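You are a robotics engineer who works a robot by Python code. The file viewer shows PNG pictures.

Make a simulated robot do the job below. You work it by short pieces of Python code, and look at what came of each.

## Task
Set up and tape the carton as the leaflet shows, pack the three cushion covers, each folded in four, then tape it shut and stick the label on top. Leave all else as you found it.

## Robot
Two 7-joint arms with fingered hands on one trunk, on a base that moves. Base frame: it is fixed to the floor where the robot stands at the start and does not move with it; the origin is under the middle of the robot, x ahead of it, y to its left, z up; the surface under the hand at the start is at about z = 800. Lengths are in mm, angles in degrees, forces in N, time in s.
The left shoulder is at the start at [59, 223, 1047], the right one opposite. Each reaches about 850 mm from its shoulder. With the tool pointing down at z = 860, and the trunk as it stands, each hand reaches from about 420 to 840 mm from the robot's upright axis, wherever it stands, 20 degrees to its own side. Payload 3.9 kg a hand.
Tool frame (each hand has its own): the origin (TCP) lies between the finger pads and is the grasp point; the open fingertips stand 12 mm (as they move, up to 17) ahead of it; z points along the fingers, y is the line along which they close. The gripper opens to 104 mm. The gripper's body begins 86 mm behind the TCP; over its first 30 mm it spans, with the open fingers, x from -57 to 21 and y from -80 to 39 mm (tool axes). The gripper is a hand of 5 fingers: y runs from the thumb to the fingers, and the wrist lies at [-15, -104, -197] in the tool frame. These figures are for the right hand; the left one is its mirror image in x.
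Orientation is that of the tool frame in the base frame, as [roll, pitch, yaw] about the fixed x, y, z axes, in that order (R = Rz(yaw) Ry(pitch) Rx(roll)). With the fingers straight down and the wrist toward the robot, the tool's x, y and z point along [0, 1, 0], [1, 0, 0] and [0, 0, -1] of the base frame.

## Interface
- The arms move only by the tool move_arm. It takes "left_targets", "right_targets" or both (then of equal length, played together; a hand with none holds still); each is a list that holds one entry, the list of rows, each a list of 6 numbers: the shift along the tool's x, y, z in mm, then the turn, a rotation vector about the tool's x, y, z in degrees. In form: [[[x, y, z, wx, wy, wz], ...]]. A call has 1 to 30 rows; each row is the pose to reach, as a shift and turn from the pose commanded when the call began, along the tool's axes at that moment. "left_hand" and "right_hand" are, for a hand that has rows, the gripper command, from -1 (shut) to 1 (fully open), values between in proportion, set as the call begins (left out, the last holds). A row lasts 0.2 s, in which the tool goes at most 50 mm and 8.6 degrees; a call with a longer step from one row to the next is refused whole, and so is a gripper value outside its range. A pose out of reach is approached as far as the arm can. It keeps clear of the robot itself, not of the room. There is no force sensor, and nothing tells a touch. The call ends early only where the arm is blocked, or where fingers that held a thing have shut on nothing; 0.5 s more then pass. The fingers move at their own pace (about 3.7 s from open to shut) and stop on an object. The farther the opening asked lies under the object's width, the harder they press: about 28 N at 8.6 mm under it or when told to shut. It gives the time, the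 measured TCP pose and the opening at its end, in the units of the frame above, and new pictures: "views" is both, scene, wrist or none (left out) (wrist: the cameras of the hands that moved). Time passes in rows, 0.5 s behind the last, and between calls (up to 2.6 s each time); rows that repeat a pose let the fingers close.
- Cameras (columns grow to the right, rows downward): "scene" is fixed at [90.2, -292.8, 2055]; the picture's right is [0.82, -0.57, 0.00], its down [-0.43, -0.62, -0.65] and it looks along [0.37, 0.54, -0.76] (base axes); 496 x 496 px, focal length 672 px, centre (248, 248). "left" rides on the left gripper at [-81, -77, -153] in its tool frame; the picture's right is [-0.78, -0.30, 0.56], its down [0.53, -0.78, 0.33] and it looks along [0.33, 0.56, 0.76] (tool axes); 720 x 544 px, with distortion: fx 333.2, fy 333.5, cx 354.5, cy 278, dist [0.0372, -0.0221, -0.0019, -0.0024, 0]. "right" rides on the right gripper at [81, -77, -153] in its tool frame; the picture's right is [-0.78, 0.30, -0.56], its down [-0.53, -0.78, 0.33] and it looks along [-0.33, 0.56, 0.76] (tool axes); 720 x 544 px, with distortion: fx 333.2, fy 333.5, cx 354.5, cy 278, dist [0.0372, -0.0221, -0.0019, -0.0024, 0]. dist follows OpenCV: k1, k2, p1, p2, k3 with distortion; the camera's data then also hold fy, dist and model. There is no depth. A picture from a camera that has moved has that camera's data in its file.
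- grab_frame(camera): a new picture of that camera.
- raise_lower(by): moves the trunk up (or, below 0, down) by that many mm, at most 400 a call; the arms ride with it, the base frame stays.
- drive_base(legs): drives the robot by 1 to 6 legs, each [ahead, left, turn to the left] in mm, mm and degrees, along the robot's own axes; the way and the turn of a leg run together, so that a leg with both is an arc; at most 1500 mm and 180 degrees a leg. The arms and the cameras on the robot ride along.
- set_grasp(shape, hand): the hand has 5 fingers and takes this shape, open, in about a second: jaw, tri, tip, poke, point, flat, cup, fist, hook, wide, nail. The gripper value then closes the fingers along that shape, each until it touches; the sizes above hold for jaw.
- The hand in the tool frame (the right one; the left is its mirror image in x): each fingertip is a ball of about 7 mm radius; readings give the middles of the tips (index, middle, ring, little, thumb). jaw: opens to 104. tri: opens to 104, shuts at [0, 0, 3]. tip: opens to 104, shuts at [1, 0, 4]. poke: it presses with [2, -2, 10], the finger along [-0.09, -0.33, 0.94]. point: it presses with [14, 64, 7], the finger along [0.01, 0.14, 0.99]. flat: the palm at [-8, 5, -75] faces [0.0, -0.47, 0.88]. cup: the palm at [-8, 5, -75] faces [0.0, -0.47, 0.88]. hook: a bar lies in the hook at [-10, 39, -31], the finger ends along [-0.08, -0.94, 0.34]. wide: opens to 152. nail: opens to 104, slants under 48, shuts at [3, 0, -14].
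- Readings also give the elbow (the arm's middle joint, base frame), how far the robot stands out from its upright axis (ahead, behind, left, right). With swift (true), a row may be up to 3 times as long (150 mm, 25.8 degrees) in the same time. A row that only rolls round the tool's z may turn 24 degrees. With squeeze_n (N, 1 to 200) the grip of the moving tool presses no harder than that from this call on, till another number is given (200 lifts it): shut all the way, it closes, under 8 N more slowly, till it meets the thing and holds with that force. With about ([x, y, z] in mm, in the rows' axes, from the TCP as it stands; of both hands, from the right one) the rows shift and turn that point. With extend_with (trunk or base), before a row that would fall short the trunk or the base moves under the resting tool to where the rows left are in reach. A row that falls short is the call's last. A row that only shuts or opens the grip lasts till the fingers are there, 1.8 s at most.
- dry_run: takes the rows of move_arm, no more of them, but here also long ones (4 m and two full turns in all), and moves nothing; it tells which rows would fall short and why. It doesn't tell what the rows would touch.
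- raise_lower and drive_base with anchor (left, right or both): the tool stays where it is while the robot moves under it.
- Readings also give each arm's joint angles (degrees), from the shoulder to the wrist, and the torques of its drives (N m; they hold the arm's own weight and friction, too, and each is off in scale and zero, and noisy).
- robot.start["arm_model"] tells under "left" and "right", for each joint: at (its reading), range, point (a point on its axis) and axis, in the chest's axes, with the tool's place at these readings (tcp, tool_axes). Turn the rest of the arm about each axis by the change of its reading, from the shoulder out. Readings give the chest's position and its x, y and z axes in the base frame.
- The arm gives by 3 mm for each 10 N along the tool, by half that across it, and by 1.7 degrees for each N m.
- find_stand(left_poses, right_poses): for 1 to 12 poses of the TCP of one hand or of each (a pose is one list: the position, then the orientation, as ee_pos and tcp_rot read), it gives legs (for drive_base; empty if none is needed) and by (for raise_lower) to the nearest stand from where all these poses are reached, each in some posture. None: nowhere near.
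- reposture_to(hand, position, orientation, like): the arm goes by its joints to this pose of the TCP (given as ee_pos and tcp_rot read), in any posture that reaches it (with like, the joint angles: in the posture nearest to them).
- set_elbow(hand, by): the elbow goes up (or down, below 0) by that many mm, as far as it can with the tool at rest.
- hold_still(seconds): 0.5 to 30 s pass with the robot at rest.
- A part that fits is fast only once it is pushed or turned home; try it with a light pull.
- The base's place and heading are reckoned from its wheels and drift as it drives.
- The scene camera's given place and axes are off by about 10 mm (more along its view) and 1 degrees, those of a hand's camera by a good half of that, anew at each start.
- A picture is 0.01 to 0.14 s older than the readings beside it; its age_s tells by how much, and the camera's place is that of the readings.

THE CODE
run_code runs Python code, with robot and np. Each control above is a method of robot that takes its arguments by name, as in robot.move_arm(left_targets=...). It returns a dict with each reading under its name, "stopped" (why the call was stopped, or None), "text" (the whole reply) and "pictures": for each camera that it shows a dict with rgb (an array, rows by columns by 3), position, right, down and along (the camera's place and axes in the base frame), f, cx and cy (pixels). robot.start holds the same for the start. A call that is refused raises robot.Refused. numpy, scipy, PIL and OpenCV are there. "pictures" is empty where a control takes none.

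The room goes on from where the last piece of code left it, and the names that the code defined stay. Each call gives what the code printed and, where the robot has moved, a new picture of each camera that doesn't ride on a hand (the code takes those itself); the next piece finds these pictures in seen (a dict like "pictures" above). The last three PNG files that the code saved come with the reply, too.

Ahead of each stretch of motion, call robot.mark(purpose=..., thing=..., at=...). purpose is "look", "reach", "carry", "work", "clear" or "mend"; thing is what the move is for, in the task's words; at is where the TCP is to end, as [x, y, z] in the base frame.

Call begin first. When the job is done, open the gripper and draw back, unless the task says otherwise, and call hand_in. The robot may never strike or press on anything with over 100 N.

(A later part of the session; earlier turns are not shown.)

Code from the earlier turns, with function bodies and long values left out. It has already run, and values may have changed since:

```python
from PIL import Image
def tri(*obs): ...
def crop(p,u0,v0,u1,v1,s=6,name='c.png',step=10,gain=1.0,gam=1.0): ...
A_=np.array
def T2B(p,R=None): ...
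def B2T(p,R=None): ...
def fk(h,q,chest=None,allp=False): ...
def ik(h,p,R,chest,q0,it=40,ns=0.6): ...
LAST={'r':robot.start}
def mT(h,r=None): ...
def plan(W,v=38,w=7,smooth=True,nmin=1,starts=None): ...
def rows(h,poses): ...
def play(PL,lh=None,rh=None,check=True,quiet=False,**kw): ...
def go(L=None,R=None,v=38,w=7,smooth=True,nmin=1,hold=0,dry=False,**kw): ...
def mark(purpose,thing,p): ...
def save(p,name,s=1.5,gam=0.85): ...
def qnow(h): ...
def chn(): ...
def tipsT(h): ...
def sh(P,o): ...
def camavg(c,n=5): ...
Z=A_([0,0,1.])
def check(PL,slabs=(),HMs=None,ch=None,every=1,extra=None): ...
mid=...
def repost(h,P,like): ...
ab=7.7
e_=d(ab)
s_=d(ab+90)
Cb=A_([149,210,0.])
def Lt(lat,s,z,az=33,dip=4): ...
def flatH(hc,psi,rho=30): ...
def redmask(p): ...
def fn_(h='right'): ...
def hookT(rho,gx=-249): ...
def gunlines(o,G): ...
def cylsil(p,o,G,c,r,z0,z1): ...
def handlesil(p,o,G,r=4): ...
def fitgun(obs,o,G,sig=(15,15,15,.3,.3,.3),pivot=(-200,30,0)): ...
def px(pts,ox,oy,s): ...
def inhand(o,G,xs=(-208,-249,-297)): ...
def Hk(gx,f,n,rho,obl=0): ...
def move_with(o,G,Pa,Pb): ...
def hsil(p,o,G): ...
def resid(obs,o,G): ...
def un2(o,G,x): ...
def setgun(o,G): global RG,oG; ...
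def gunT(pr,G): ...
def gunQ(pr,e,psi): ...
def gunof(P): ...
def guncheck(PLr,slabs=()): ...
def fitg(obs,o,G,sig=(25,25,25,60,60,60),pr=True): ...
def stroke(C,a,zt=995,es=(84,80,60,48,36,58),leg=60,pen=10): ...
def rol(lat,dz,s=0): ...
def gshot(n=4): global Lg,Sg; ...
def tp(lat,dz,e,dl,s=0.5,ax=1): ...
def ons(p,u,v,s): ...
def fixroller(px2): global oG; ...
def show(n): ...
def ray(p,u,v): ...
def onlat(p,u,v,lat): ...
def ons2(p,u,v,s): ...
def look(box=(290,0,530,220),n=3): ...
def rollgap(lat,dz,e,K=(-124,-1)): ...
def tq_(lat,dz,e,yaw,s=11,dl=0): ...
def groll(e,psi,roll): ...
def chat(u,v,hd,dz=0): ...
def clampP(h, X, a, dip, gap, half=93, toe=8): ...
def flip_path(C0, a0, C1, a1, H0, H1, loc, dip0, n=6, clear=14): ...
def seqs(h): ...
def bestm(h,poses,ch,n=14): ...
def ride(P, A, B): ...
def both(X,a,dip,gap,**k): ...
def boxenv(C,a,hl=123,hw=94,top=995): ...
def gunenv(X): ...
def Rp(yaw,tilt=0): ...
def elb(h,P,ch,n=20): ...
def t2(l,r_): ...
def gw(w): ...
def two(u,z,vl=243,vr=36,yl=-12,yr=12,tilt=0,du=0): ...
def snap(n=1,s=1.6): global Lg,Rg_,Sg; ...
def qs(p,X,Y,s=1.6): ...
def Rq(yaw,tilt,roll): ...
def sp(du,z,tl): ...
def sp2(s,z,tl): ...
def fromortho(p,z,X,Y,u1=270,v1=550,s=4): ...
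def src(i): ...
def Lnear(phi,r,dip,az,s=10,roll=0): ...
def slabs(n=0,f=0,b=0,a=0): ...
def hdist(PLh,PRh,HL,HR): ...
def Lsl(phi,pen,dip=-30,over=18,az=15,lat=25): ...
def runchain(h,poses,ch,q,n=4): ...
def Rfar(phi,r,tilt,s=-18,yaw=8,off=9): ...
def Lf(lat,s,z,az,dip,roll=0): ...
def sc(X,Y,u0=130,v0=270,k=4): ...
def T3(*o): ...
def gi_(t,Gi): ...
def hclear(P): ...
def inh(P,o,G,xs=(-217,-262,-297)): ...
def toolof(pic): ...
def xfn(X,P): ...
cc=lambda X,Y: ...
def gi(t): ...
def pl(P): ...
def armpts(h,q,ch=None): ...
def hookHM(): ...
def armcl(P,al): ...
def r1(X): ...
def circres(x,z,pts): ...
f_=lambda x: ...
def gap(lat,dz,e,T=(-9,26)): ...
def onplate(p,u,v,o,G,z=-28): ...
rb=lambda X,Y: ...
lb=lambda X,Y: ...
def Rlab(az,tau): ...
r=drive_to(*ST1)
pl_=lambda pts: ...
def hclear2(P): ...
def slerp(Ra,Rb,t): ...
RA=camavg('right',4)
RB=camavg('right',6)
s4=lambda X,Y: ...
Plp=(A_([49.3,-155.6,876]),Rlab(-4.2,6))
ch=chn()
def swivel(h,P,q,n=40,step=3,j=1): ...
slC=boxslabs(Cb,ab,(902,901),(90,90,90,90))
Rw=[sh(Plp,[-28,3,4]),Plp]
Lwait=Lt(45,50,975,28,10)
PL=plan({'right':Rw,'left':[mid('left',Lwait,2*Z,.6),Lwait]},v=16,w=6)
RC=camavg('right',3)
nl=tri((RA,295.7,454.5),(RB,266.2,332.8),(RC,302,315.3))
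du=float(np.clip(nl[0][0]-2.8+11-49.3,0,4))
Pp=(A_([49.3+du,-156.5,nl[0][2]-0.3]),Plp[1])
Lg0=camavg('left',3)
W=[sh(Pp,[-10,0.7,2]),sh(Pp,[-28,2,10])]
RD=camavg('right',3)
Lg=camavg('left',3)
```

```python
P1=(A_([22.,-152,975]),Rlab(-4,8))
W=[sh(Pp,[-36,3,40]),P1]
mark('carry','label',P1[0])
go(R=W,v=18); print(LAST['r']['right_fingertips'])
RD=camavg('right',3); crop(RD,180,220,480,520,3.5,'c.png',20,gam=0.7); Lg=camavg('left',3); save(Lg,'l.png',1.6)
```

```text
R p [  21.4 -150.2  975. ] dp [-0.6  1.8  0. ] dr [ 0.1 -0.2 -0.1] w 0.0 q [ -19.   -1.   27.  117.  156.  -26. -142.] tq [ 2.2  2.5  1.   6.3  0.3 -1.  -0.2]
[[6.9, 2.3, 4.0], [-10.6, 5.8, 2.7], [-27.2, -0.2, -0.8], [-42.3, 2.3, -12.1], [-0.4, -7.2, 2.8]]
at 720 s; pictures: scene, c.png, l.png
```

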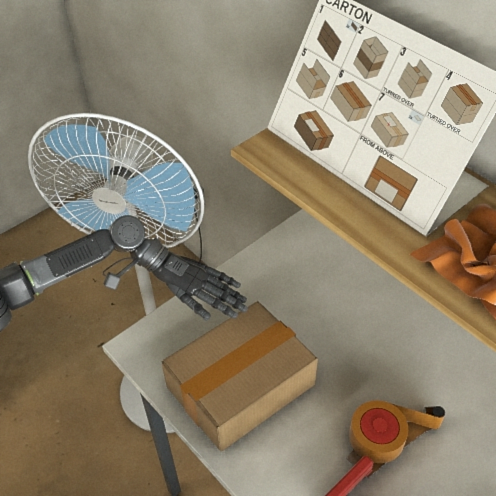

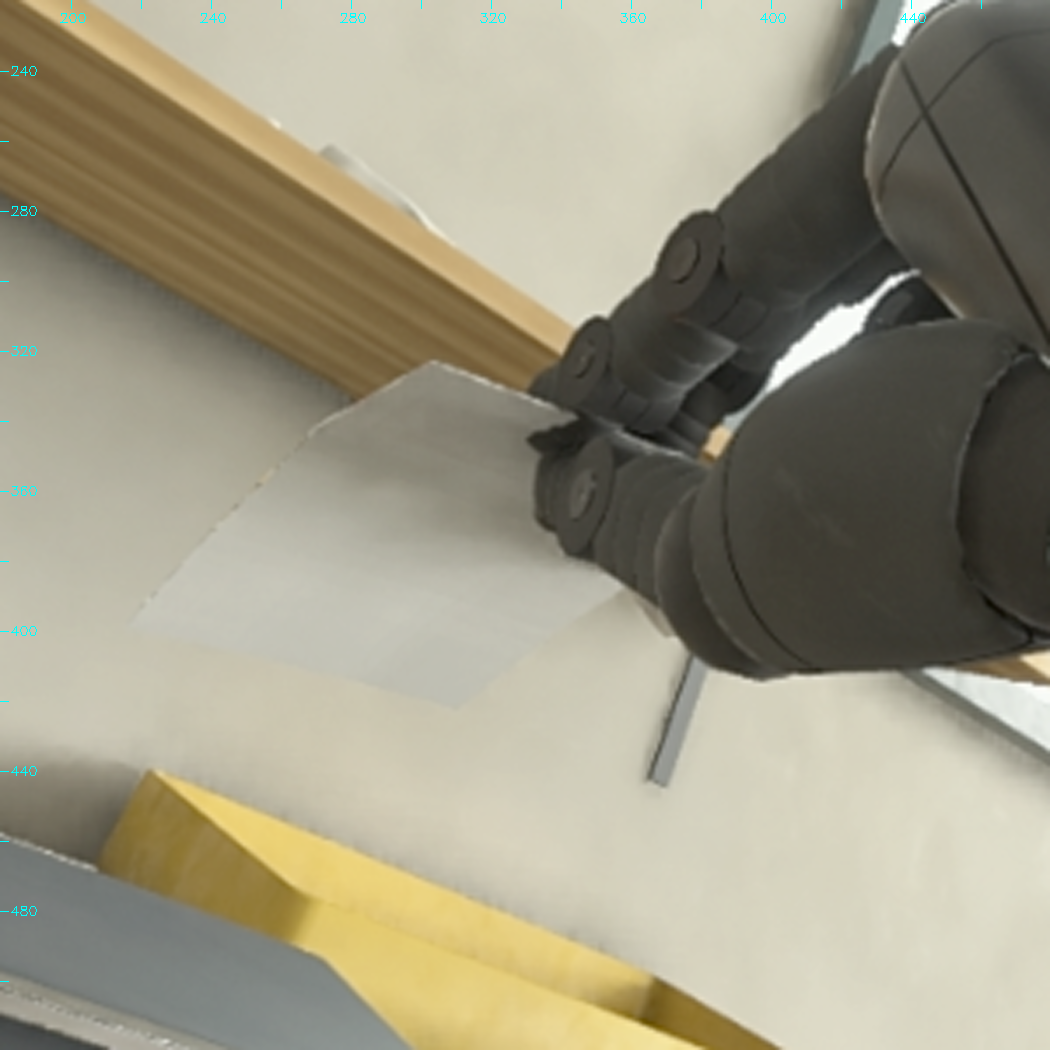

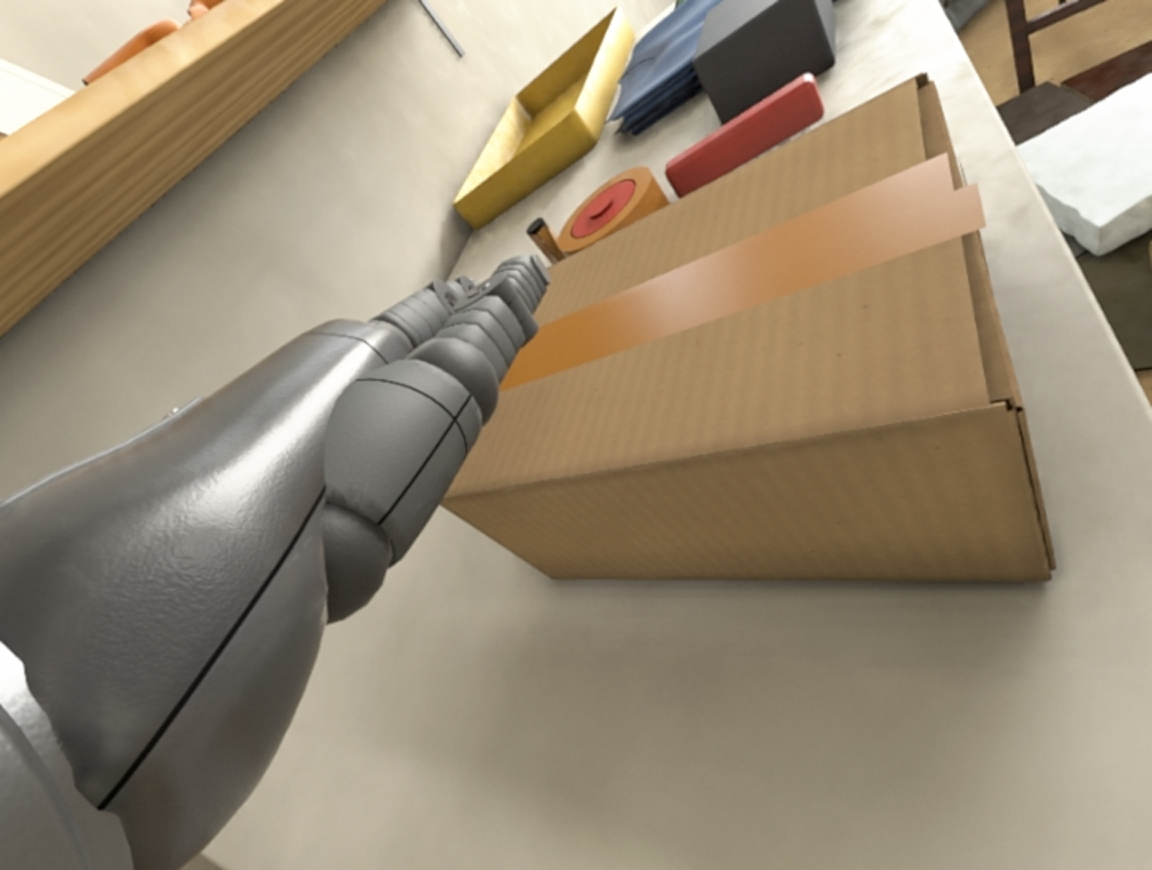

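```python
p,R=mT('right')
a,dv=ray(RD,303,323); t=np.linspace(100,250,1501); X=a+t[:,None]*dv
j=np.argmin(abs(((X-p)@R)[:,0]-37.5)); NL=X[j]; print('near left (tool)',((NL-p)@R).round(1))
for uv in ((217,398),(310,422)):
    a,dv=ray(RD,*uv); t=np.linspace(170,330,1601); X=a+t[:,None]*dv
    for L in ((110,) if uv[0]<250 else (131,)):
        j=np.argmin(abs(np.linalg.norm(X-NL,axis=1)-L)); print(uv,((X[j]-p)@R).round(1),(X[j]-p).round(1))
q1=qnow('right'); P2=(Cb-48*e_-50*s_+1020*Z,Rlab(ab,12))
q2,e2=ik('right',*T2B(*P2),ch,[35,6,-69,102,113,82,-105],60); print(q2.round(),round(e2),armpts('right',q2)[3].round())
for t in np.linspace(0,1,9):
    q=q1+(q2-q1)*t; p_,R_=B2T(*fk('right',q,ch)); print(round(t,2),p_.round(),R_[:,2].round(2),R_[:,1].round(2),armpts('right',q)[3].round(),(p_+R_@[0,-55,85]).round())
```

```text
near left (tool) [ 37.5 -10.7 -19.6]
(217, 398) [ 36.4 -37.2  87.2] [ 83.7  30.5 -48.6]
(310, 422) [-33.1 -25.7  89.7] [ 82.8 -39.1 -37.7]
[ 37.   6. -71.  94. 102.  80. -96.] 0 [-176.  -36.  925.]
0.0 [  21. -152.  975.] [ 0.99 -0.07 -0.14] [ 0.13 -0.01  0.99] [-472.  -47.  876.] [  98. -157.  909.]
0.12 [ 83. -78. 953.] [ 0.96  0.06 -0.27] [ 0.27 -0.11  0.96] [-432.  -45.  866.] [150. -67. 878.]
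0.25 [126.   3. 943.] [ 0.91  0.15 -0.37] [ 0.39 -0.14  0.91] [-391.  -42.  861.] [182.  23. 861.]
0.38 [151.  79. 942.] [ 0.87  0.2  -0.46] [ 0.49 -0.12  0.87] [-351.  -40.  861.] [198. 103. 856.]
0.5 [160. 144. 948.] [ 0.84  0.2  -0.51] [ 0.54 -0.08  0.84] [-312.  -38.  866.] [202. 165. 858.]
0.62 [158. 194. 959.] [ 0.84  0.15 -0.53] [ 0.54 -0.05  0.84] [-275.  -36.  875.] [200. 209. 868.]
0.75 [148. 228. 976.] [ 0.87  0.07 -0.48] [ 0.49 -0.02  0.87] [-240.  -35.  888.] [196. 235. 887.]
0.88 [132. 247. 997.] [ 0.93 -0.01 -0.38] [ 0.38 -0.01  0.93] [-207.  -35.  905.] [190. 247. 914.]
1.0 [ 109.  255. 1020.] [ 0.98 -0.08 -0.21] [ 0.21 -0.02  0.98] [-176.  -36.  925.] [180. 250. 949.]
at 720 s; pictures: none, as the robot has not moved
```

```python
def jpath(q1,q2,n=13):
    out=[]
    for t in np.linspace(0,1,n):
        p_,R_=B2T(*fk('right',q1+(q2-q1)*t,ch)); out.append((p_,p_+R_@[0,-45,88]))
    return out
ch=chn()
for z1 in (975,1010,1040):
  qa,ea=ik('right',*T2B(A_([25.,-150,z1]),Rlab(-4,6)),ch,qnow('right'),60)
  for tgt in (([105,230,1050],8),([90,150,1040],8),([70,60,1030],8),([105,250,1080],8)):
    for like in ([35,6,-69,102,113,82,-105],[15,5,-50,105,100,60,-100]):
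        q2,e2=ik('right',*T2B(A_(tgt[0],float),Rlab(ab,tgt[1])),ch,like,60); J=jpath(qa,q2)
        lo=min(J,key=lambda x:x[1][2]); ov=[x[1][2] for x in J if x[1][1]>150]
        print(z1,round(ea),tgt[0],q2.round(),round(e2),'lowest tip',lo[1].round(),'over carton',round(min(ov)) if ov else None)
```

```text
975 0 [105, 230, 1050] [ 38.  11. -71. 100. 101.  79. -97.] 0 lowest tip [204.  14. 906.] over carton 927
975 0 [105, 230, 1050] [ 23.   3. -53. 100.  87.  61. -98.] 0 lowest tip [200.  26. 874.] over carton 903
975 0 [90, 150, 1040] [ 34.  24. -69. 112. 101.  79. -94.] 0 lowest tip [ 147. -103.  920.] over carton 958
975 0 [90, 150, 1040] [ 17.  15. -49. 112.  89.  59. -96.] 0 lowest tip [190.  -1. 896.] over carton None
975 0 [70, 60, 1030] [ 28.  41. -67. 121. 100.  79. -86.] 0 lowest tip [ 108. -156.  921.] over carton None
975 0 [70, 60, 1030] [  8.  30. -43. 121.  91.  59. -88.] 0 lowest tip [177. -31. 907.] over carton None
975 0 [105, 250, 1080] [  41.    7.  -70.  100.  103.   79. -102.] 0 lowest tip [183. -42. 910.] over carton 936
975 0 [105, 250, 1080] [  26.   -1.  -53.  100.   89.   61. -104.] 0 lowest tip [205.  30. 884.] over carton 925
1010 0 [105, 230, 1050] [ 38.  11. -71. 100. 101.  79. -97.] 0 lowest tip [211.  53. 926.] over carton 936
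1010 0 [105, 230, 1050] [ 23.   3. -53. 100.  87.  61. -98.] 0 lowest tip [205.  50. 893.] over carton 928
1010 0 [90, 150, 1040] [ 34.  24. -69. 112. 101.  79. -94.] 0 lowest tip [189.  -9. 948.] over carton 968
1010 0 [90, 150, 1040] [ 17.  15. -49. 112.  89.  59. -96.] 0 lowest tip [192.  18. 917.] over carton None
1010 0 [70, 60, 1030] [ 28.  41. -67. 121. 100.  79. -86.] 0 lowest tip [ 108. -156.  956.] over carton None
1010 0 [70, 60, 1030] [  8.  30. -43. 121.  91.  59. -88.] 0 lowest tip [176. -16. 929.] over carton None
1010 0 [105, 250, 1080] [  41.    7.  -70.  100.  103.   79. -102.] 0 lowest tip [200.   3. 934.] over carton 956
1010 0 [105, 250, 1080] [  26.   -1.  -53.  100.   89.   61. -104.] 0 lowest tip [199.  16. 905.] over carton 934
1040 0 [105, 230, 1050] [ 38.  11. -71. 100. 101.  79. -97.] 0 lowest tip [214.  84. 939.] over carton 942
1040 0 [105, 230, 1050] [ 23.   3. -53. 100.  87.  61. -98.] 0 lowest tip [208.  70. 907.] over carton 933
1040 0 [90, 150, 1040] [ 34.  24. -69. 112. 101.  79. -94.] 0 lowest tip [203.  89. 962.] over carton None
1040 0 [90, 150, 1040] [ 17.  15. -49. 112.  89.  59. -96.] 0 lowest tip [193.  34. 931.] over carton None
1040 0 [70, 60, 1030] [ 28.  41. -67. 121. 100.  79. -86.] 0 lowest tip [175.  81. 967.] over carton None
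1040 0 [70, 60, 1030] [  8.  30. -43. 121.  91.  59. -88.] 0 lowest tip [176.   9. 944.] over carton None
1040 0 [105, 250, 1080] [  41.    7.  -70.  100.  103.   79. -102.] 0 lowest tip [209.  41. 950.] over carton 961
1040 0 [105, 250, 1080] [  26.   -1.  -53.  100.   89.   61. -104.] 0 lowest tip [205.  41. 919.] over carton 956
at 720 s; pictures: none, as the robot has not moved
```

```python
Pmid=(A_([90.,140,1035]),Rlab(ab,8)); Phov=(Cb-46*e_-45.5*s_+985*Z,Rlab(ab,10))
q2,e2=ik('right',*T2B(*Pmid),ch,[34,24,-69,112,101,79,-94],60)
mark('carry','label',Phov[0])
r=repost('right',Pmid,q2); print(r['stopped'],r['right_fingertips'])
RD=camavg('right',2); save(RD,'r.png',1.5)
PL=plan({'right':[(Cb-52*e_-85*s_+1005*Z,Rlab(ab,9)),Phov]},v=26); check(PL,slC); go(R=[Phov],dry=True);
```

```text
Traceback (most recent call last):
  File "code464", line 4, in <module>
    r=repost('right',Pmid,q2); print(r['stopped'],r['right_fingertips'])
  File "code65", line 3, in repost
    p,R=T2B(*P); r=robot.reposture_to(hand=h,position=[float(x) for x in p],orientation=[float(x) for x in rpy(R)],like=[float(x) for x in like]); LAST['r']=r; CMD[h]=(p,R); report([h]); return r
                   ~~~~~~~~~~~~~~~~~~^^^^^^^^^^^^^^^^^^^^^^^^^^^^^^^^^^^^^^^^^^^^^^^^^^^^^^^^^^^^^^^^^^^^^^^^^^^^^^^^^^^^^^^^^^^^^^^^^^^^^^^^^^^^
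Refused: it found no way there; nothing moved
at 720 s; pictures: scene
```

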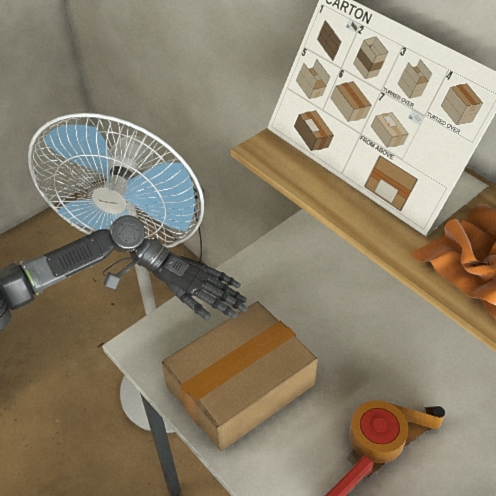

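```python
q1=qnow('right'); done=False
cands=[([80,80,1030],8,[28,41,-67,121,100,79,-86]),([70,20,1020],8,[20,50,-60,121,100,79,-80]),([70,-40,1010],8,[10,55,-50,120,98,75,-70]),([60,-100,1000],8,[0,60,-45,118,95,75,-60]),([50,-140,1000],10,[-10,60,-40,117,92,70,-55])]
for tgt,tau,like in cands:
    Pm_=(A_(tgt,float),Rlab(ab,tau)); q2,e2=ik('right',*T2B(*Pm_),ch,like,60); J=jpath(q1,q2); lo=min(J,key=lambda x:x[1][2])
    print(tgt,q2.round(),round(e2),'lowest tip',lo[1].round(),'elbow',armpts('right',q2)[3].round())
    if e2>1 or lo[1][2]<905: continue
    try:
        r=repost('right',Pm_,q2); done=True; print(r['stopped'],r['right_fingertips']); break
    except robot.Refused as ex: print('refused',ex)
RD=camavg('right',2); save(RD,'r.png',1.5)
```

```text
[80, 80, 1030] [ 29.  37. -67. 118. 100.  78. -88.] 0 lowest tip [162. -54. 914.] elbow [-225. -207.  949.]
refused it found no way there; nothing moved
[70, 20, 1020] [ 22.  47. -61. 122.  98.  76. -80.] 0 lowest tip [183.  27. 909.] elbow [-263. -255.  968.]
refused it found no way there; nothing moved
[70, -40, 1010] [ 12.  54. -51. 121.  96.  72. -70.] 0 lowest tip [176.  -7. 887.] elbow [-302. -289.  990.]
[60, -100, 1000] [  2.  63. -43. 120.  94.  72. -58.] 0 lowest tip [163. -53. 859.] elbow [-331. -320. 1026.]
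[50, -140, 1000] [ -9.  69. -33. 121.  95.  71. -52.] 0 lowest tip [145. -98. 843.] elbow [-353. -338. 1058.]
at 720 s; pictures: scene, r.png
```

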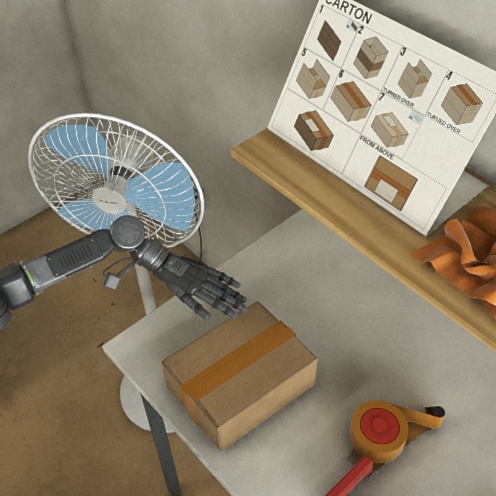

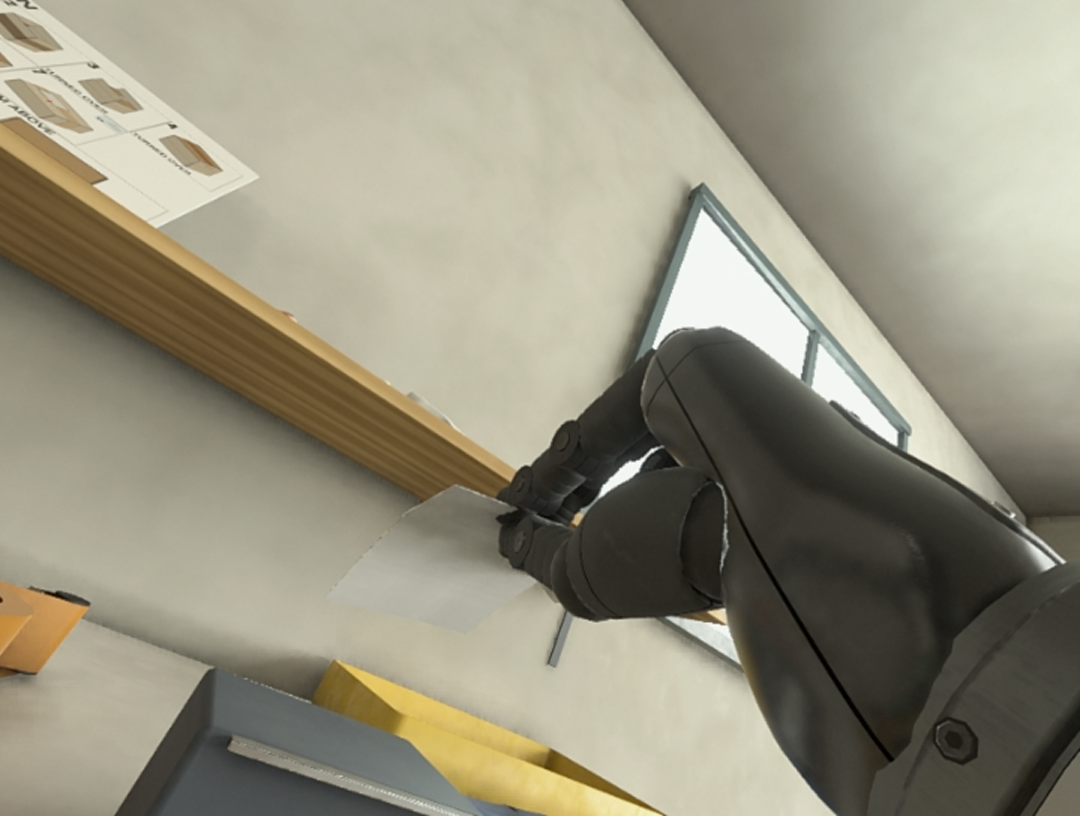

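```python
Plq=(Cb-40*e_-45.5*s_+945*Z,Rlab(ab,18))
def trial(tgt,tau,like,n=14):
    q2,e2=ik('right',*T2B(A_(tgt,float),Rlab(ab,tau)),ch,like,60)
    W=[B2T(*fk('right',q1+(q2-q1)*t,ch)) for t in np.linspace(0,1,n+1)[1:]]
    W2=plan({'right':[Phov,Plq]},v=38,starts={'right':W[-1]})['right']
    t=robot.dry_run(right_targets=rows('right',(W+W2)[:30]))['text']; print(tgt,len(W+W2),t[:230]); return W,W2
for tgt,tau,like in [([90,140,1035],8,[34,24,-69,112,101,79,-94]),([80,80,1030],8,[28,41,-67,121,100,79,-86]),([110,150,1060],20,[34,24,-69,112,101,79,-94])]:
    trial(tgt,tau,like)
for tau,az,u in ((30,-4,120),(45,-4,120),(30,20,120),(20,30,100),(40,20,150),(10,30,120),(10,45,100)):
    W=[(A_([u*.8,-110,1000]),Rlab(az*.6,tau*.7)),(A_([u,-20,1030]),Rlab(az,tau)),(A_([u,120,1030]),Rlab(az*.6-2,tau*.6)),Phov,Plq]
    PL=plan({'right':W},v=40,w=8)['right']
    t=robot.dry_run(right_targets=rows('right',PL[:30]))['text']; print(tau,az,u,len(PL),t[:200].split('\n')[0])
```

```text
[90, 140, 1035] 20 every row is in reach
right fingertips at the last pose, as now bent (base frame): [[415.0, 283.0, 945.0], [416.0, 265.0, 950.0], [412.0, 249.0, 945.0], [403.0, 234.0, 950.0], [412.0, 276.0, 937.0]]
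[80, 80, 1030] 22 every row is in reach
right fingertips at the last pose, as now bent (base frame): [[415.0, 283.0, 945.0], [416.0, 265.0, 950.0], [412.0, 249.0, 945.0], [403.0, 234.0, 950.0], [412.0, 276.0, 937.0]]
[110, 150, 1060] 20 every row is in reach
right fingertips at the last pose, as now bent (base frame): [[415.0, 283.0, 945.0], [416.0, 265.0, 950.0], [412.0, 249.0, 945.0], [403.0, 234.0, 950.0], [412.0, 276.0, 937.0]]
30 -4 120 15 every row is in reach
45 -4 120 15 right hand would fall short: row 6 (row 6: joint 5 at its end (1 is at the shoulder); short by 19.0 mm and 2.0 degrees; another posture of the arm reaches the last pose; with extend_with the robot loo
30 20 120 15 every row is in reach
20 30 100 15 right hand would fall short: row 11, 12, 13, 14, 15 (row 11: the arm would meet the robot's body; short by 39.0 mm and 5.0 degrees; another posture of the arm reaches the last pose; with extend_with t
40 20 150 16 every row is in reach
10 30 120 15 right hand would fall short: row 10, 11, 12, 13, 14, 15 (row 10: the arm would meet the robot's body; short by 15.0 mm and 2.0 degrees; another posture of the arm reaches the last pose; with extend_wi
10 45 100 17 right hand would fall short: row 13, 14, 15, 16, 17 (row 13: the arm would meet the robot's body; short by 38.0 mm and 7.0 degrees; another posture of the arm reaches the last pose; with extend_with t
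at 720 s; pictures: scene
```

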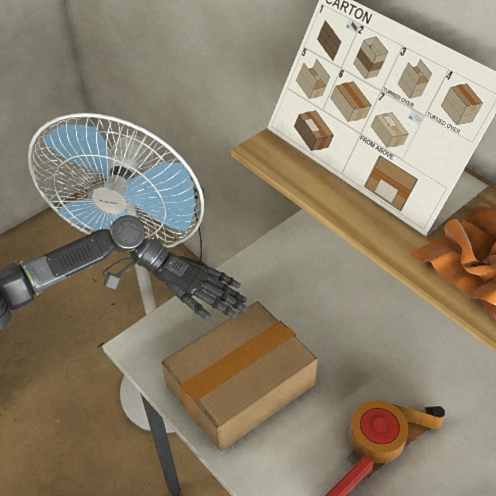

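```python
W,W2=trial([90,140,1035],8,[34,24,-69,112,101,79,-94],n=5)
PL=plan({'right':W+[Phov]},v=32,w=6); check(PL,slC)
print([(P_[0]+P_[1]@[0,-38,90]).round().tolist() for P_ in PL['right']])
mark('carry','label',Phov[0])
play(PL); print(LAST['r']['right_fingertips'])
RD=camavg('right',4); Lg=camavg('left',4); Sg=camavg('scene',8)
save(RD,'r.png',1.6); save(Lg,'l.png',1.6); crop(Sg,150,280,340,470,5.5,'s.png',10,gam=0.9)
```

```text
[90, 140, 1035] 11 every row is in reach
right fingertips at the last pose, as now bent (base frame): [[415.0, 283.0, 945.0], [416.0, 265.0, 950.0], [412.0, 249.0, 945.0], [403.0, 234.0, 950.0], [412.0, 276.0, 937.0]]
right n 19 ikerr 0 marg 15 q [ 15.  -8. -45.  87.  68.  54. -84.] {'table': (108, 'wrist', 18), 'disp': (54, 'thumb', 3), 'box': (29, 'thumb', 18)}
[[115.0, -144.0, 923.0], [134.0, -116.0, 920.0], [150.0, -88.0, 917.0], [165.0, -59.0, 914.0], [177.0, -29.0, 912.0], [188.0, 1.0, 910.0], [197.0, 30.0, 911.0], [203.0, 60.0, 913.0], [205.0, 88.0, 916.0], [206.0, 114.0, 921.0], [204.0, 137.0, 934.0], [195.0, 144.0, 950.0], [185.0, 139.0, 966.0], [176.0, 134.0, 982.0], [175.0, 157.0, 977.0], [178.0, 185.0, 966.0], [183.0, 213.0, 953.0], [189.0, 240.0, 939.0], [193.0, 253.0, 932.0]]
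R p [111.1 261.  984.5] dp [-0.   1.4 -0.5] dr [-0.1 -0.1  0.1] w 0.0 q [ 22.  -1. -55.  87.  80.  64. -88.] tq [ 8.  -4.   1.4  6.6 -0.6  0.3 -0. ]
[[7.5, 3.1, 3.5], [-10.6, 5.8, 2.7], [-27.2, -0.2, -0.8], [-42.3, 2.3, -12.1], [-0.3, -6.2, 3.5]]
at 725 s; pictures: scene, r.png, l.png, s.png
```

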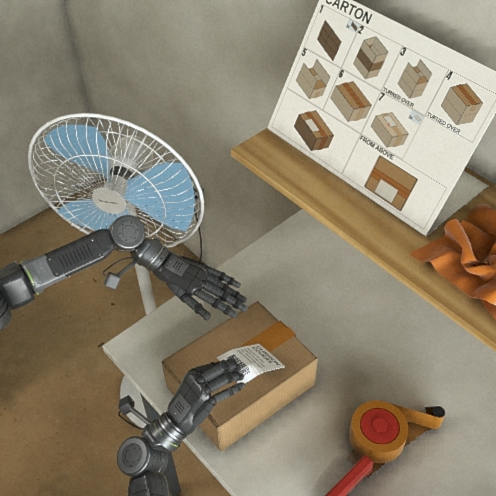

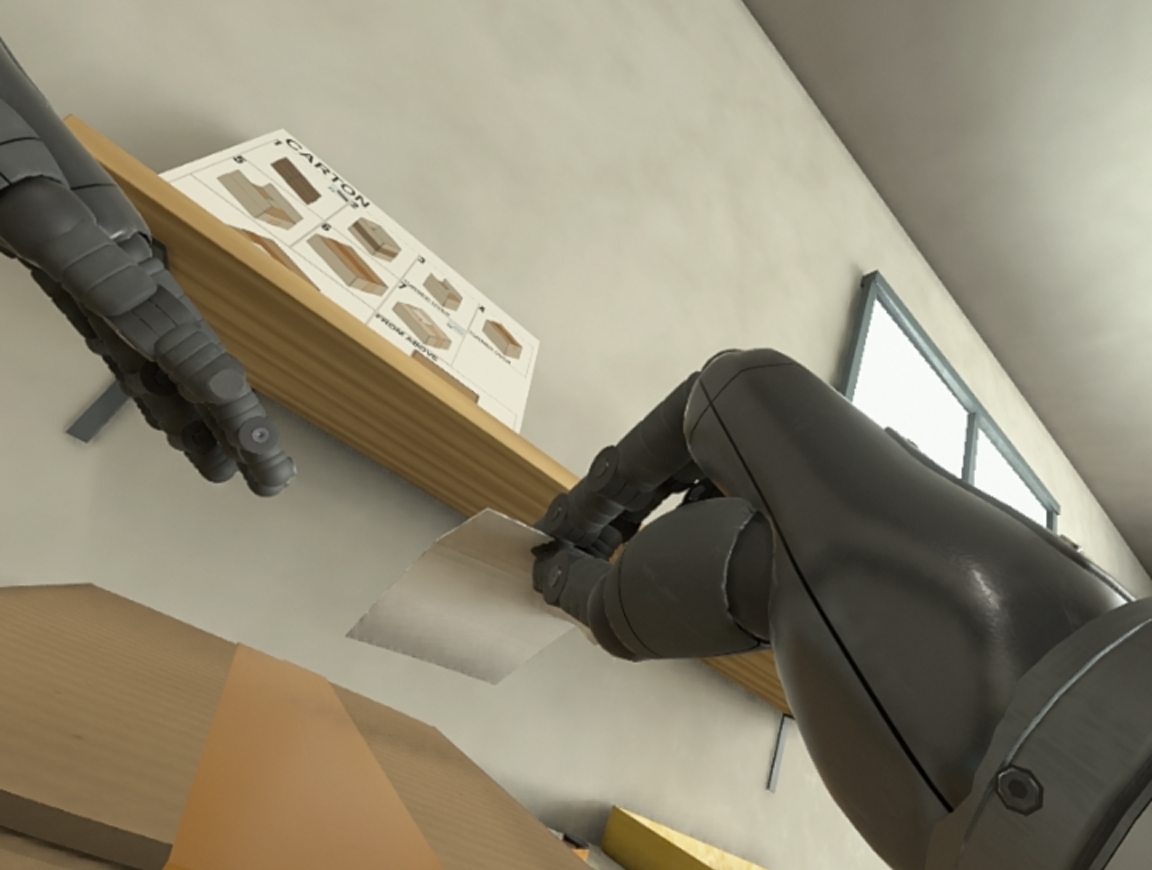

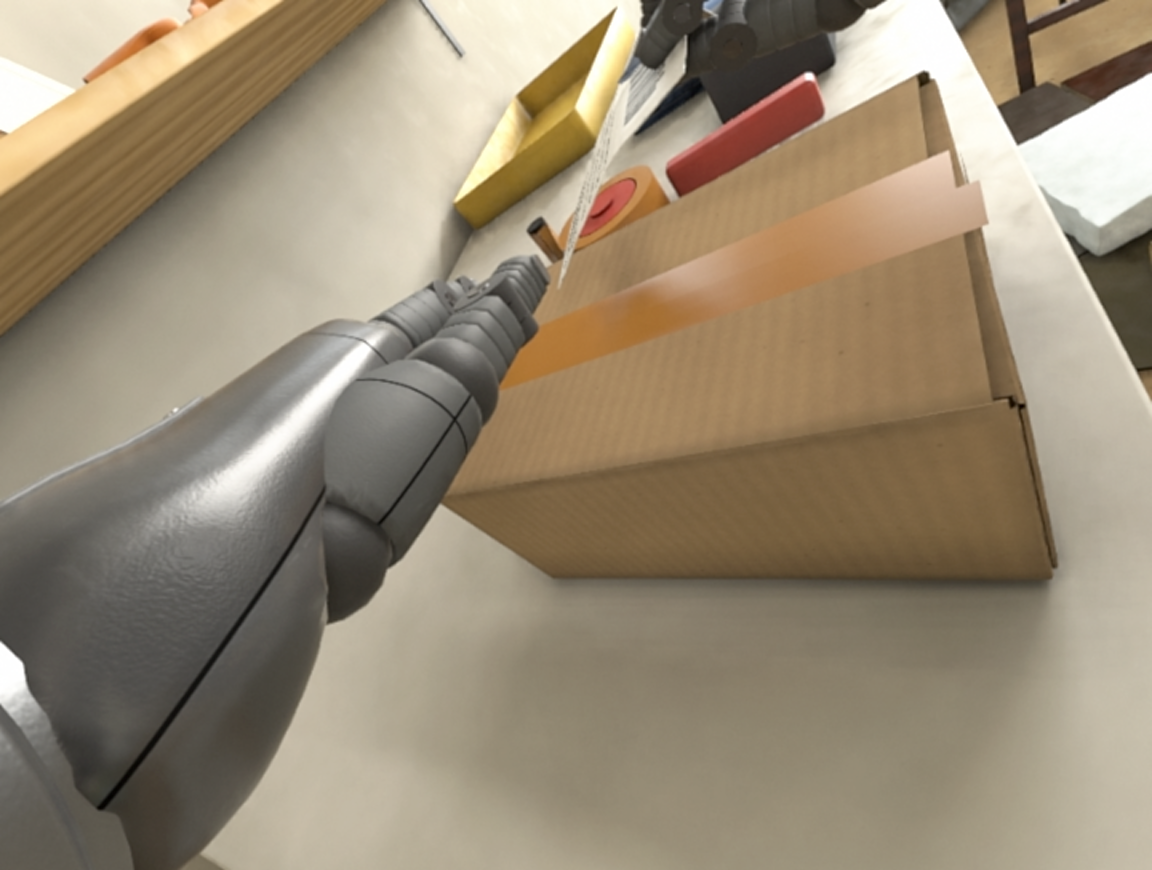

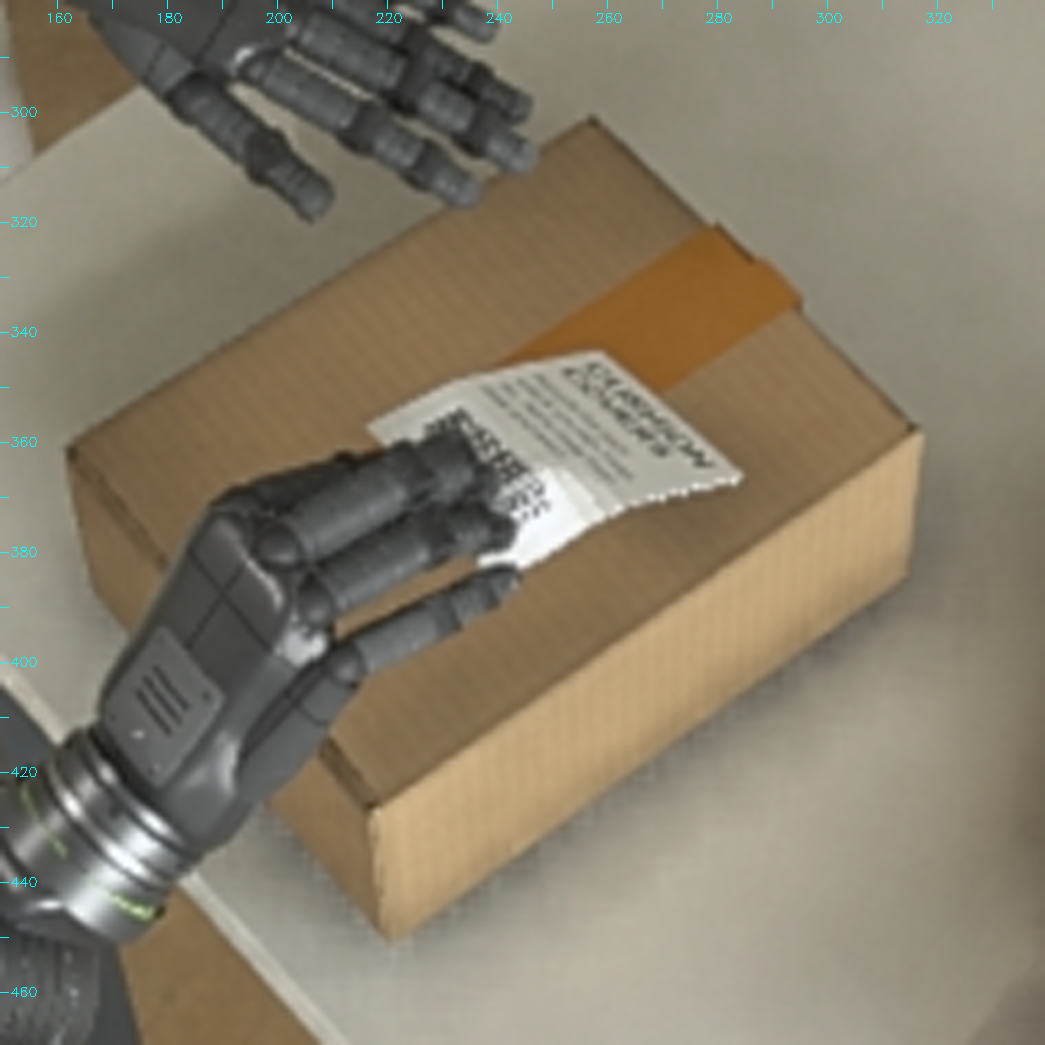

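```python
import inspect
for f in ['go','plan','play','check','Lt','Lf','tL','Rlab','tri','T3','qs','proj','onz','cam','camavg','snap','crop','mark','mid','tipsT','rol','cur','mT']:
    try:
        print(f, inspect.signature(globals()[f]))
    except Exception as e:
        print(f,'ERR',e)
RD=camavg('right',4); Lg=camavg('left',4); Sg=camavg('scene',4)
from PIL import Image
Image.fromarray(RD['rgb'].astype(np.uint8)).resize((1152,870),Image.LANCZOS).save('r.png')
Image.fromarray(Lg['rgb'].astype(np.uint8)).resize((1152,870),Image.LANCZOS).save('l.png')
Image.fromarray(Sg['rgb'].astype(np.uint8)).resize((992,992),Image.LANCZOS).save('s.png')
print(Cb,ab,e_,s_)
```

```text
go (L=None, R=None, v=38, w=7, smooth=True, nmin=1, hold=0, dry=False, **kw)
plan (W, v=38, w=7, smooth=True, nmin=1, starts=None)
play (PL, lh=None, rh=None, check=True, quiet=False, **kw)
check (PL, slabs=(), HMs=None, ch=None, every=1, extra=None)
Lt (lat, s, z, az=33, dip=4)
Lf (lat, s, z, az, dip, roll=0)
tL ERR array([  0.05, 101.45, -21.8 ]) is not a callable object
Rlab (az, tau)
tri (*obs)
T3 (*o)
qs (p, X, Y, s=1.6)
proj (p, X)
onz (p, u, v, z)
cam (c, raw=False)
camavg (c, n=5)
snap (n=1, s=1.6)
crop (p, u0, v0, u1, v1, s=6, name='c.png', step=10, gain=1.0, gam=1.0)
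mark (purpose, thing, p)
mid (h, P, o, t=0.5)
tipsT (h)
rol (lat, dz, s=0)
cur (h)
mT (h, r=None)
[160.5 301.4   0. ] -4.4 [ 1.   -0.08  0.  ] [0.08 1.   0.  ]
at 725 s; pictures: r.png, l.png, s.png
```

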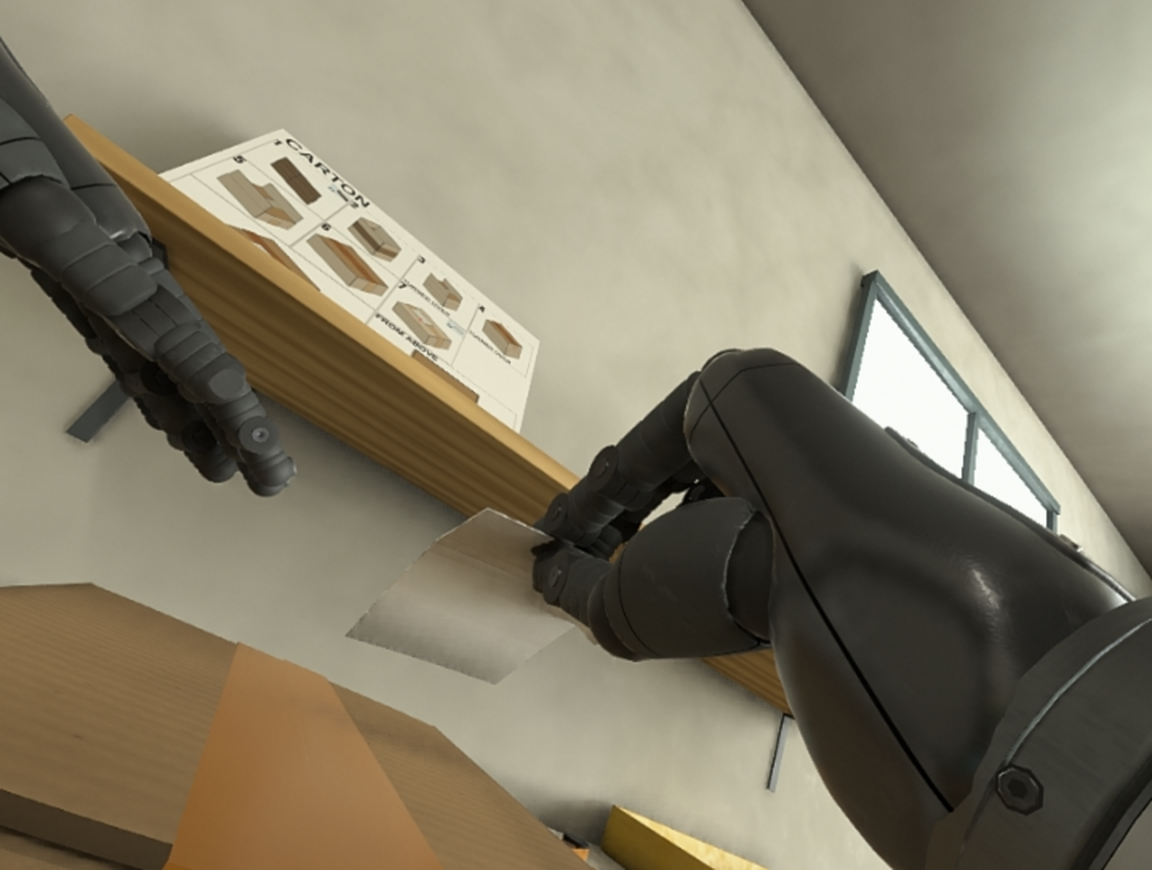

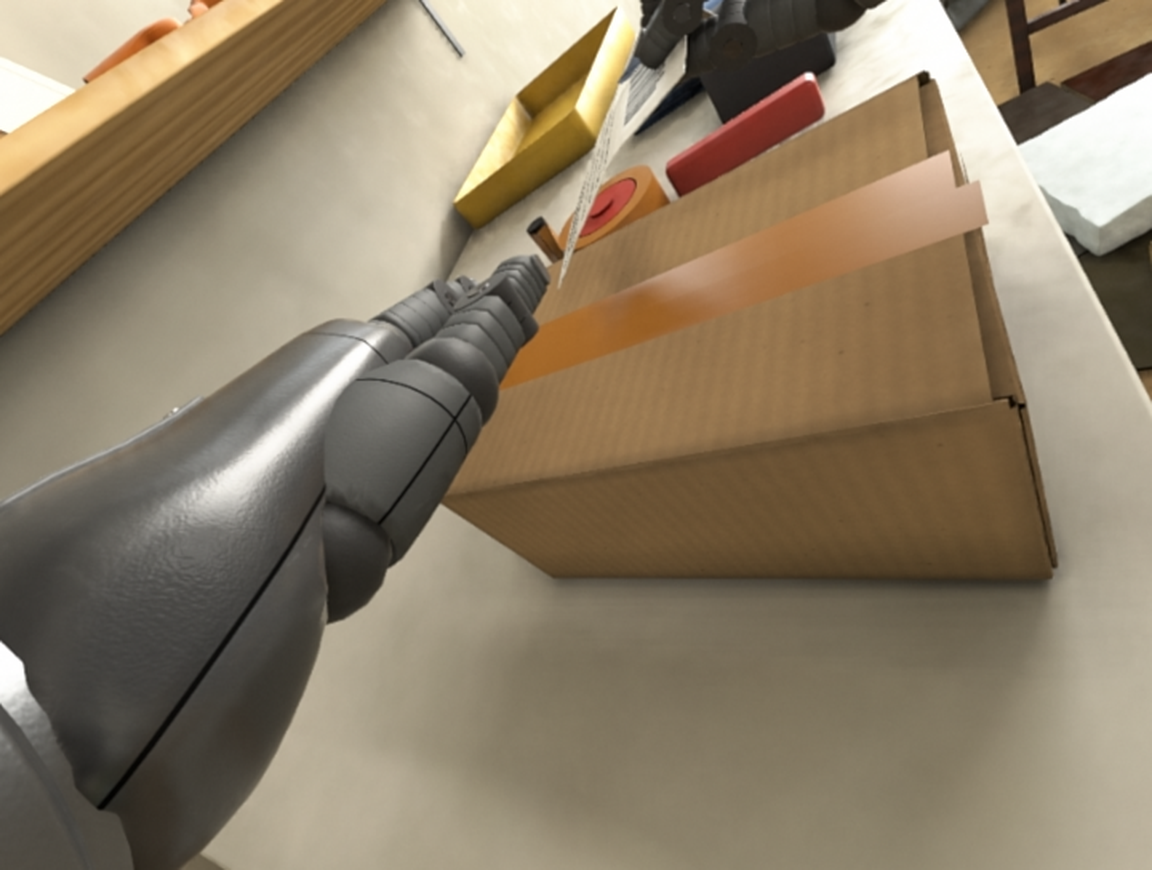

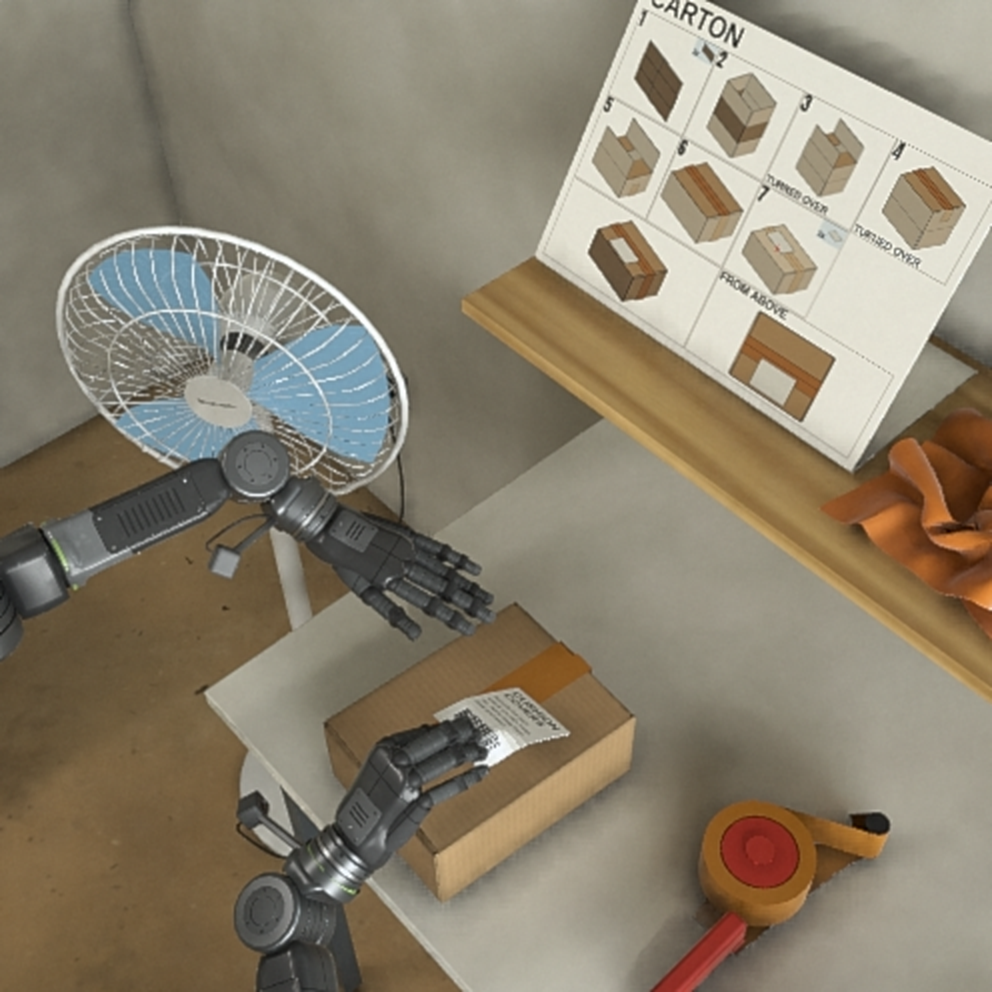

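```python
import re
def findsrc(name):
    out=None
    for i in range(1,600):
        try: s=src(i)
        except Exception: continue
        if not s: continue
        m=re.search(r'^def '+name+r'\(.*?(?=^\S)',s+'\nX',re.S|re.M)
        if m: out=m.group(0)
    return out
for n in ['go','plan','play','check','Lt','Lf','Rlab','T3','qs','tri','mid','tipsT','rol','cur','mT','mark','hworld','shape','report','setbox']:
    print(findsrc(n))
```

```text
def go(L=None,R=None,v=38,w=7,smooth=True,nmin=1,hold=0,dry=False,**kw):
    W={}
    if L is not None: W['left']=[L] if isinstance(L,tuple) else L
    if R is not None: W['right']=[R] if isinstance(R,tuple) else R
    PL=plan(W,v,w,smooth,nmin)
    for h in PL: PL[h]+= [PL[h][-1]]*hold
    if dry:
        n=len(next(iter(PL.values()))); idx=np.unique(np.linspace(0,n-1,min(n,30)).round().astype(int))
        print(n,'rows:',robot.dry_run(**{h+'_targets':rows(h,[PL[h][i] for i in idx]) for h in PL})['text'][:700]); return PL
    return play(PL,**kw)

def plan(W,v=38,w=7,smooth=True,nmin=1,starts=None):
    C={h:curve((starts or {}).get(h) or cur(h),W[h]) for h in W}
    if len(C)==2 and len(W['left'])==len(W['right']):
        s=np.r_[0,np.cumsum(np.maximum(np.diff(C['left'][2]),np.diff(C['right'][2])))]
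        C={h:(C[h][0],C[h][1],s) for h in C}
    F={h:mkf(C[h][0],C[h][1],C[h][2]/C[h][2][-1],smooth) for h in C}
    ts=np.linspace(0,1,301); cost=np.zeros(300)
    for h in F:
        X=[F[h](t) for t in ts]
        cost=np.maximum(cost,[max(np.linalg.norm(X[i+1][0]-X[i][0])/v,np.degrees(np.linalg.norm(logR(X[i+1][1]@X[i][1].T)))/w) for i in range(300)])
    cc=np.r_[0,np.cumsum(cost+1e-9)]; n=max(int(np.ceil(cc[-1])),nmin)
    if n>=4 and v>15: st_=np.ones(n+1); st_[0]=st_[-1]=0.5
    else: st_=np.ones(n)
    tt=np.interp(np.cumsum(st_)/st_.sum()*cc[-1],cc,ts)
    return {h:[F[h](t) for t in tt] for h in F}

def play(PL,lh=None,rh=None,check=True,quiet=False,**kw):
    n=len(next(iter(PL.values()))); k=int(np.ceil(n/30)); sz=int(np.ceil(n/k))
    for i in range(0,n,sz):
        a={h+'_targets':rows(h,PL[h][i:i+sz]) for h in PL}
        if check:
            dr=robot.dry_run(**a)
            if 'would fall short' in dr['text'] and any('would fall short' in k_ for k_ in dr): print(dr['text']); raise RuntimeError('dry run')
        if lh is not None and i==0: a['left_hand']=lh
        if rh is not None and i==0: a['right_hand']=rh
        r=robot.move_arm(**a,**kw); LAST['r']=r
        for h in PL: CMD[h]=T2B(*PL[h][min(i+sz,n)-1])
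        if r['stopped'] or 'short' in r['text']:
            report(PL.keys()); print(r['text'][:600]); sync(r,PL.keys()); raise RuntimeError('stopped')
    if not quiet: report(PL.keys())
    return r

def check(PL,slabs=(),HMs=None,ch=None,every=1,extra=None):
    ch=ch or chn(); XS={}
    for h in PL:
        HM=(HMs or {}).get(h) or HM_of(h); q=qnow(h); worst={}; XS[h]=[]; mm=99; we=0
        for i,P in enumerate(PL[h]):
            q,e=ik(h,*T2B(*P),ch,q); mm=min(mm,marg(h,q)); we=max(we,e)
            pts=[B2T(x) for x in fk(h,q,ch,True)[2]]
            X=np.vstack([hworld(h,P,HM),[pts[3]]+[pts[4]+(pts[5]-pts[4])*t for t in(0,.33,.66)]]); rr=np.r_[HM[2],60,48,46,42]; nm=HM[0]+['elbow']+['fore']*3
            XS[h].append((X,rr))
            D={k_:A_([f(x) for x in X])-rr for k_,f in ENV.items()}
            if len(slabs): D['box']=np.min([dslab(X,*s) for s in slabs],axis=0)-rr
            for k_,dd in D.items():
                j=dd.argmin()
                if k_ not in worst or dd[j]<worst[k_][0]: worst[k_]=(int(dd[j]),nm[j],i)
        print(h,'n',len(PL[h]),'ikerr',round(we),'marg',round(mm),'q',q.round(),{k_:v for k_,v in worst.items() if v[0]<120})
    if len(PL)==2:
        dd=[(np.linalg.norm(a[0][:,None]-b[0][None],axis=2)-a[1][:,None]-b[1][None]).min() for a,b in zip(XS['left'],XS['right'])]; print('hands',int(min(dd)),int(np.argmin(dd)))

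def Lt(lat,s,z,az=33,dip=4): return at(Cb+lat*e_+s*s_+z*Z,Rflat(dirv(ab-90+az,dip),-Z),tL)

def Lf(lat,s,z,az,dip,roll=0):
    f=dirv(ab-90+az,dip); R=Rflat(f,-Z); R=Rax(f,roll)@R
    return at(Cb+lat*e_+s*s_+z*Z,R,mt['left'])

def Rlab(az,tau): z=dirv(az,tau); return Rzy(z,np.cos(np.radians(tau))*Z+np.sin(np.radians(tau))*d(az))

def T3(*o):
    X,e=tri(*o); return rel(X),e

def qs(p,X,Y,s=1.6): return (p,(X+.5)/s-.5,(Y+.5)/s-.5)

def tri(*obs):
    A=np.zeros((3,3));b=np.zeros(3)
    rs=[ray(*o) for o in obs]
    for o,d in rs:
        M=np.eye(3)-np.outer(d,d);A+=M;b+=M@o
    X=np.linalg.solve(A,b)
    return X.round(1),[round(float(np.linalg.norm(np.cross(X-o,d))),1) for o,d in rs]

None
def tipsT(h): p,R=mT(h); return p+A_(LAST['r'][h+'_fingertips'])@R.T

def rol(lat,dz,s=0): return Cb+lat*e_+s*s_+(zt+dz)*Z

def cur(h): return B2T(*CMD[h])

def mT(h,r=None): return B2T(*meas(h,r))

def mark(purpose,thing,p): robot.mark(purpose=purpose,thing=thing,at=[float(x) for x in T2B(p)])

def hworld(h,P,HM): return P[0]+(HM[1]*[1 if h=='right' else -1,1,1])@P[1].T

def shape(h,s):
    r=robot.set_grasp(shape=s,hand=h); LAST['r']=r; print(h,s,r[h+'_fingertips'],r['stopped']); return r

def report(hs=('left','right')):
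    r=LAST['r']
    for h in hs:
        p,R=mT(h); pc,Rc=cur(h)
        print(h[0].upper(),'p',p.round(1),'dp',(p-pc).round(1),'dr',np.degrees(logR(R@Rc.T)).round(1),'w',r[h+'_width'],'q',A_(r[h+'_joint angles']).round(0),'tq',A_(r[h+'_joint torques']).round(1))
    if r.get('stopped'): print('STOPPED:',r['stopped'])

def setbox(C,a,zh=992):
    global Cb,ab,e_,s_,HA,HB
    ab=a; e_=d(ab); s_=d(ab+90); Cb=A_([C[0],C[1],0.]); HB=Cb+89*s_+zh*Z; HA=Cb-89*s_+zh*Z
at 725 s; pictures: none, as the robot has not moved
```

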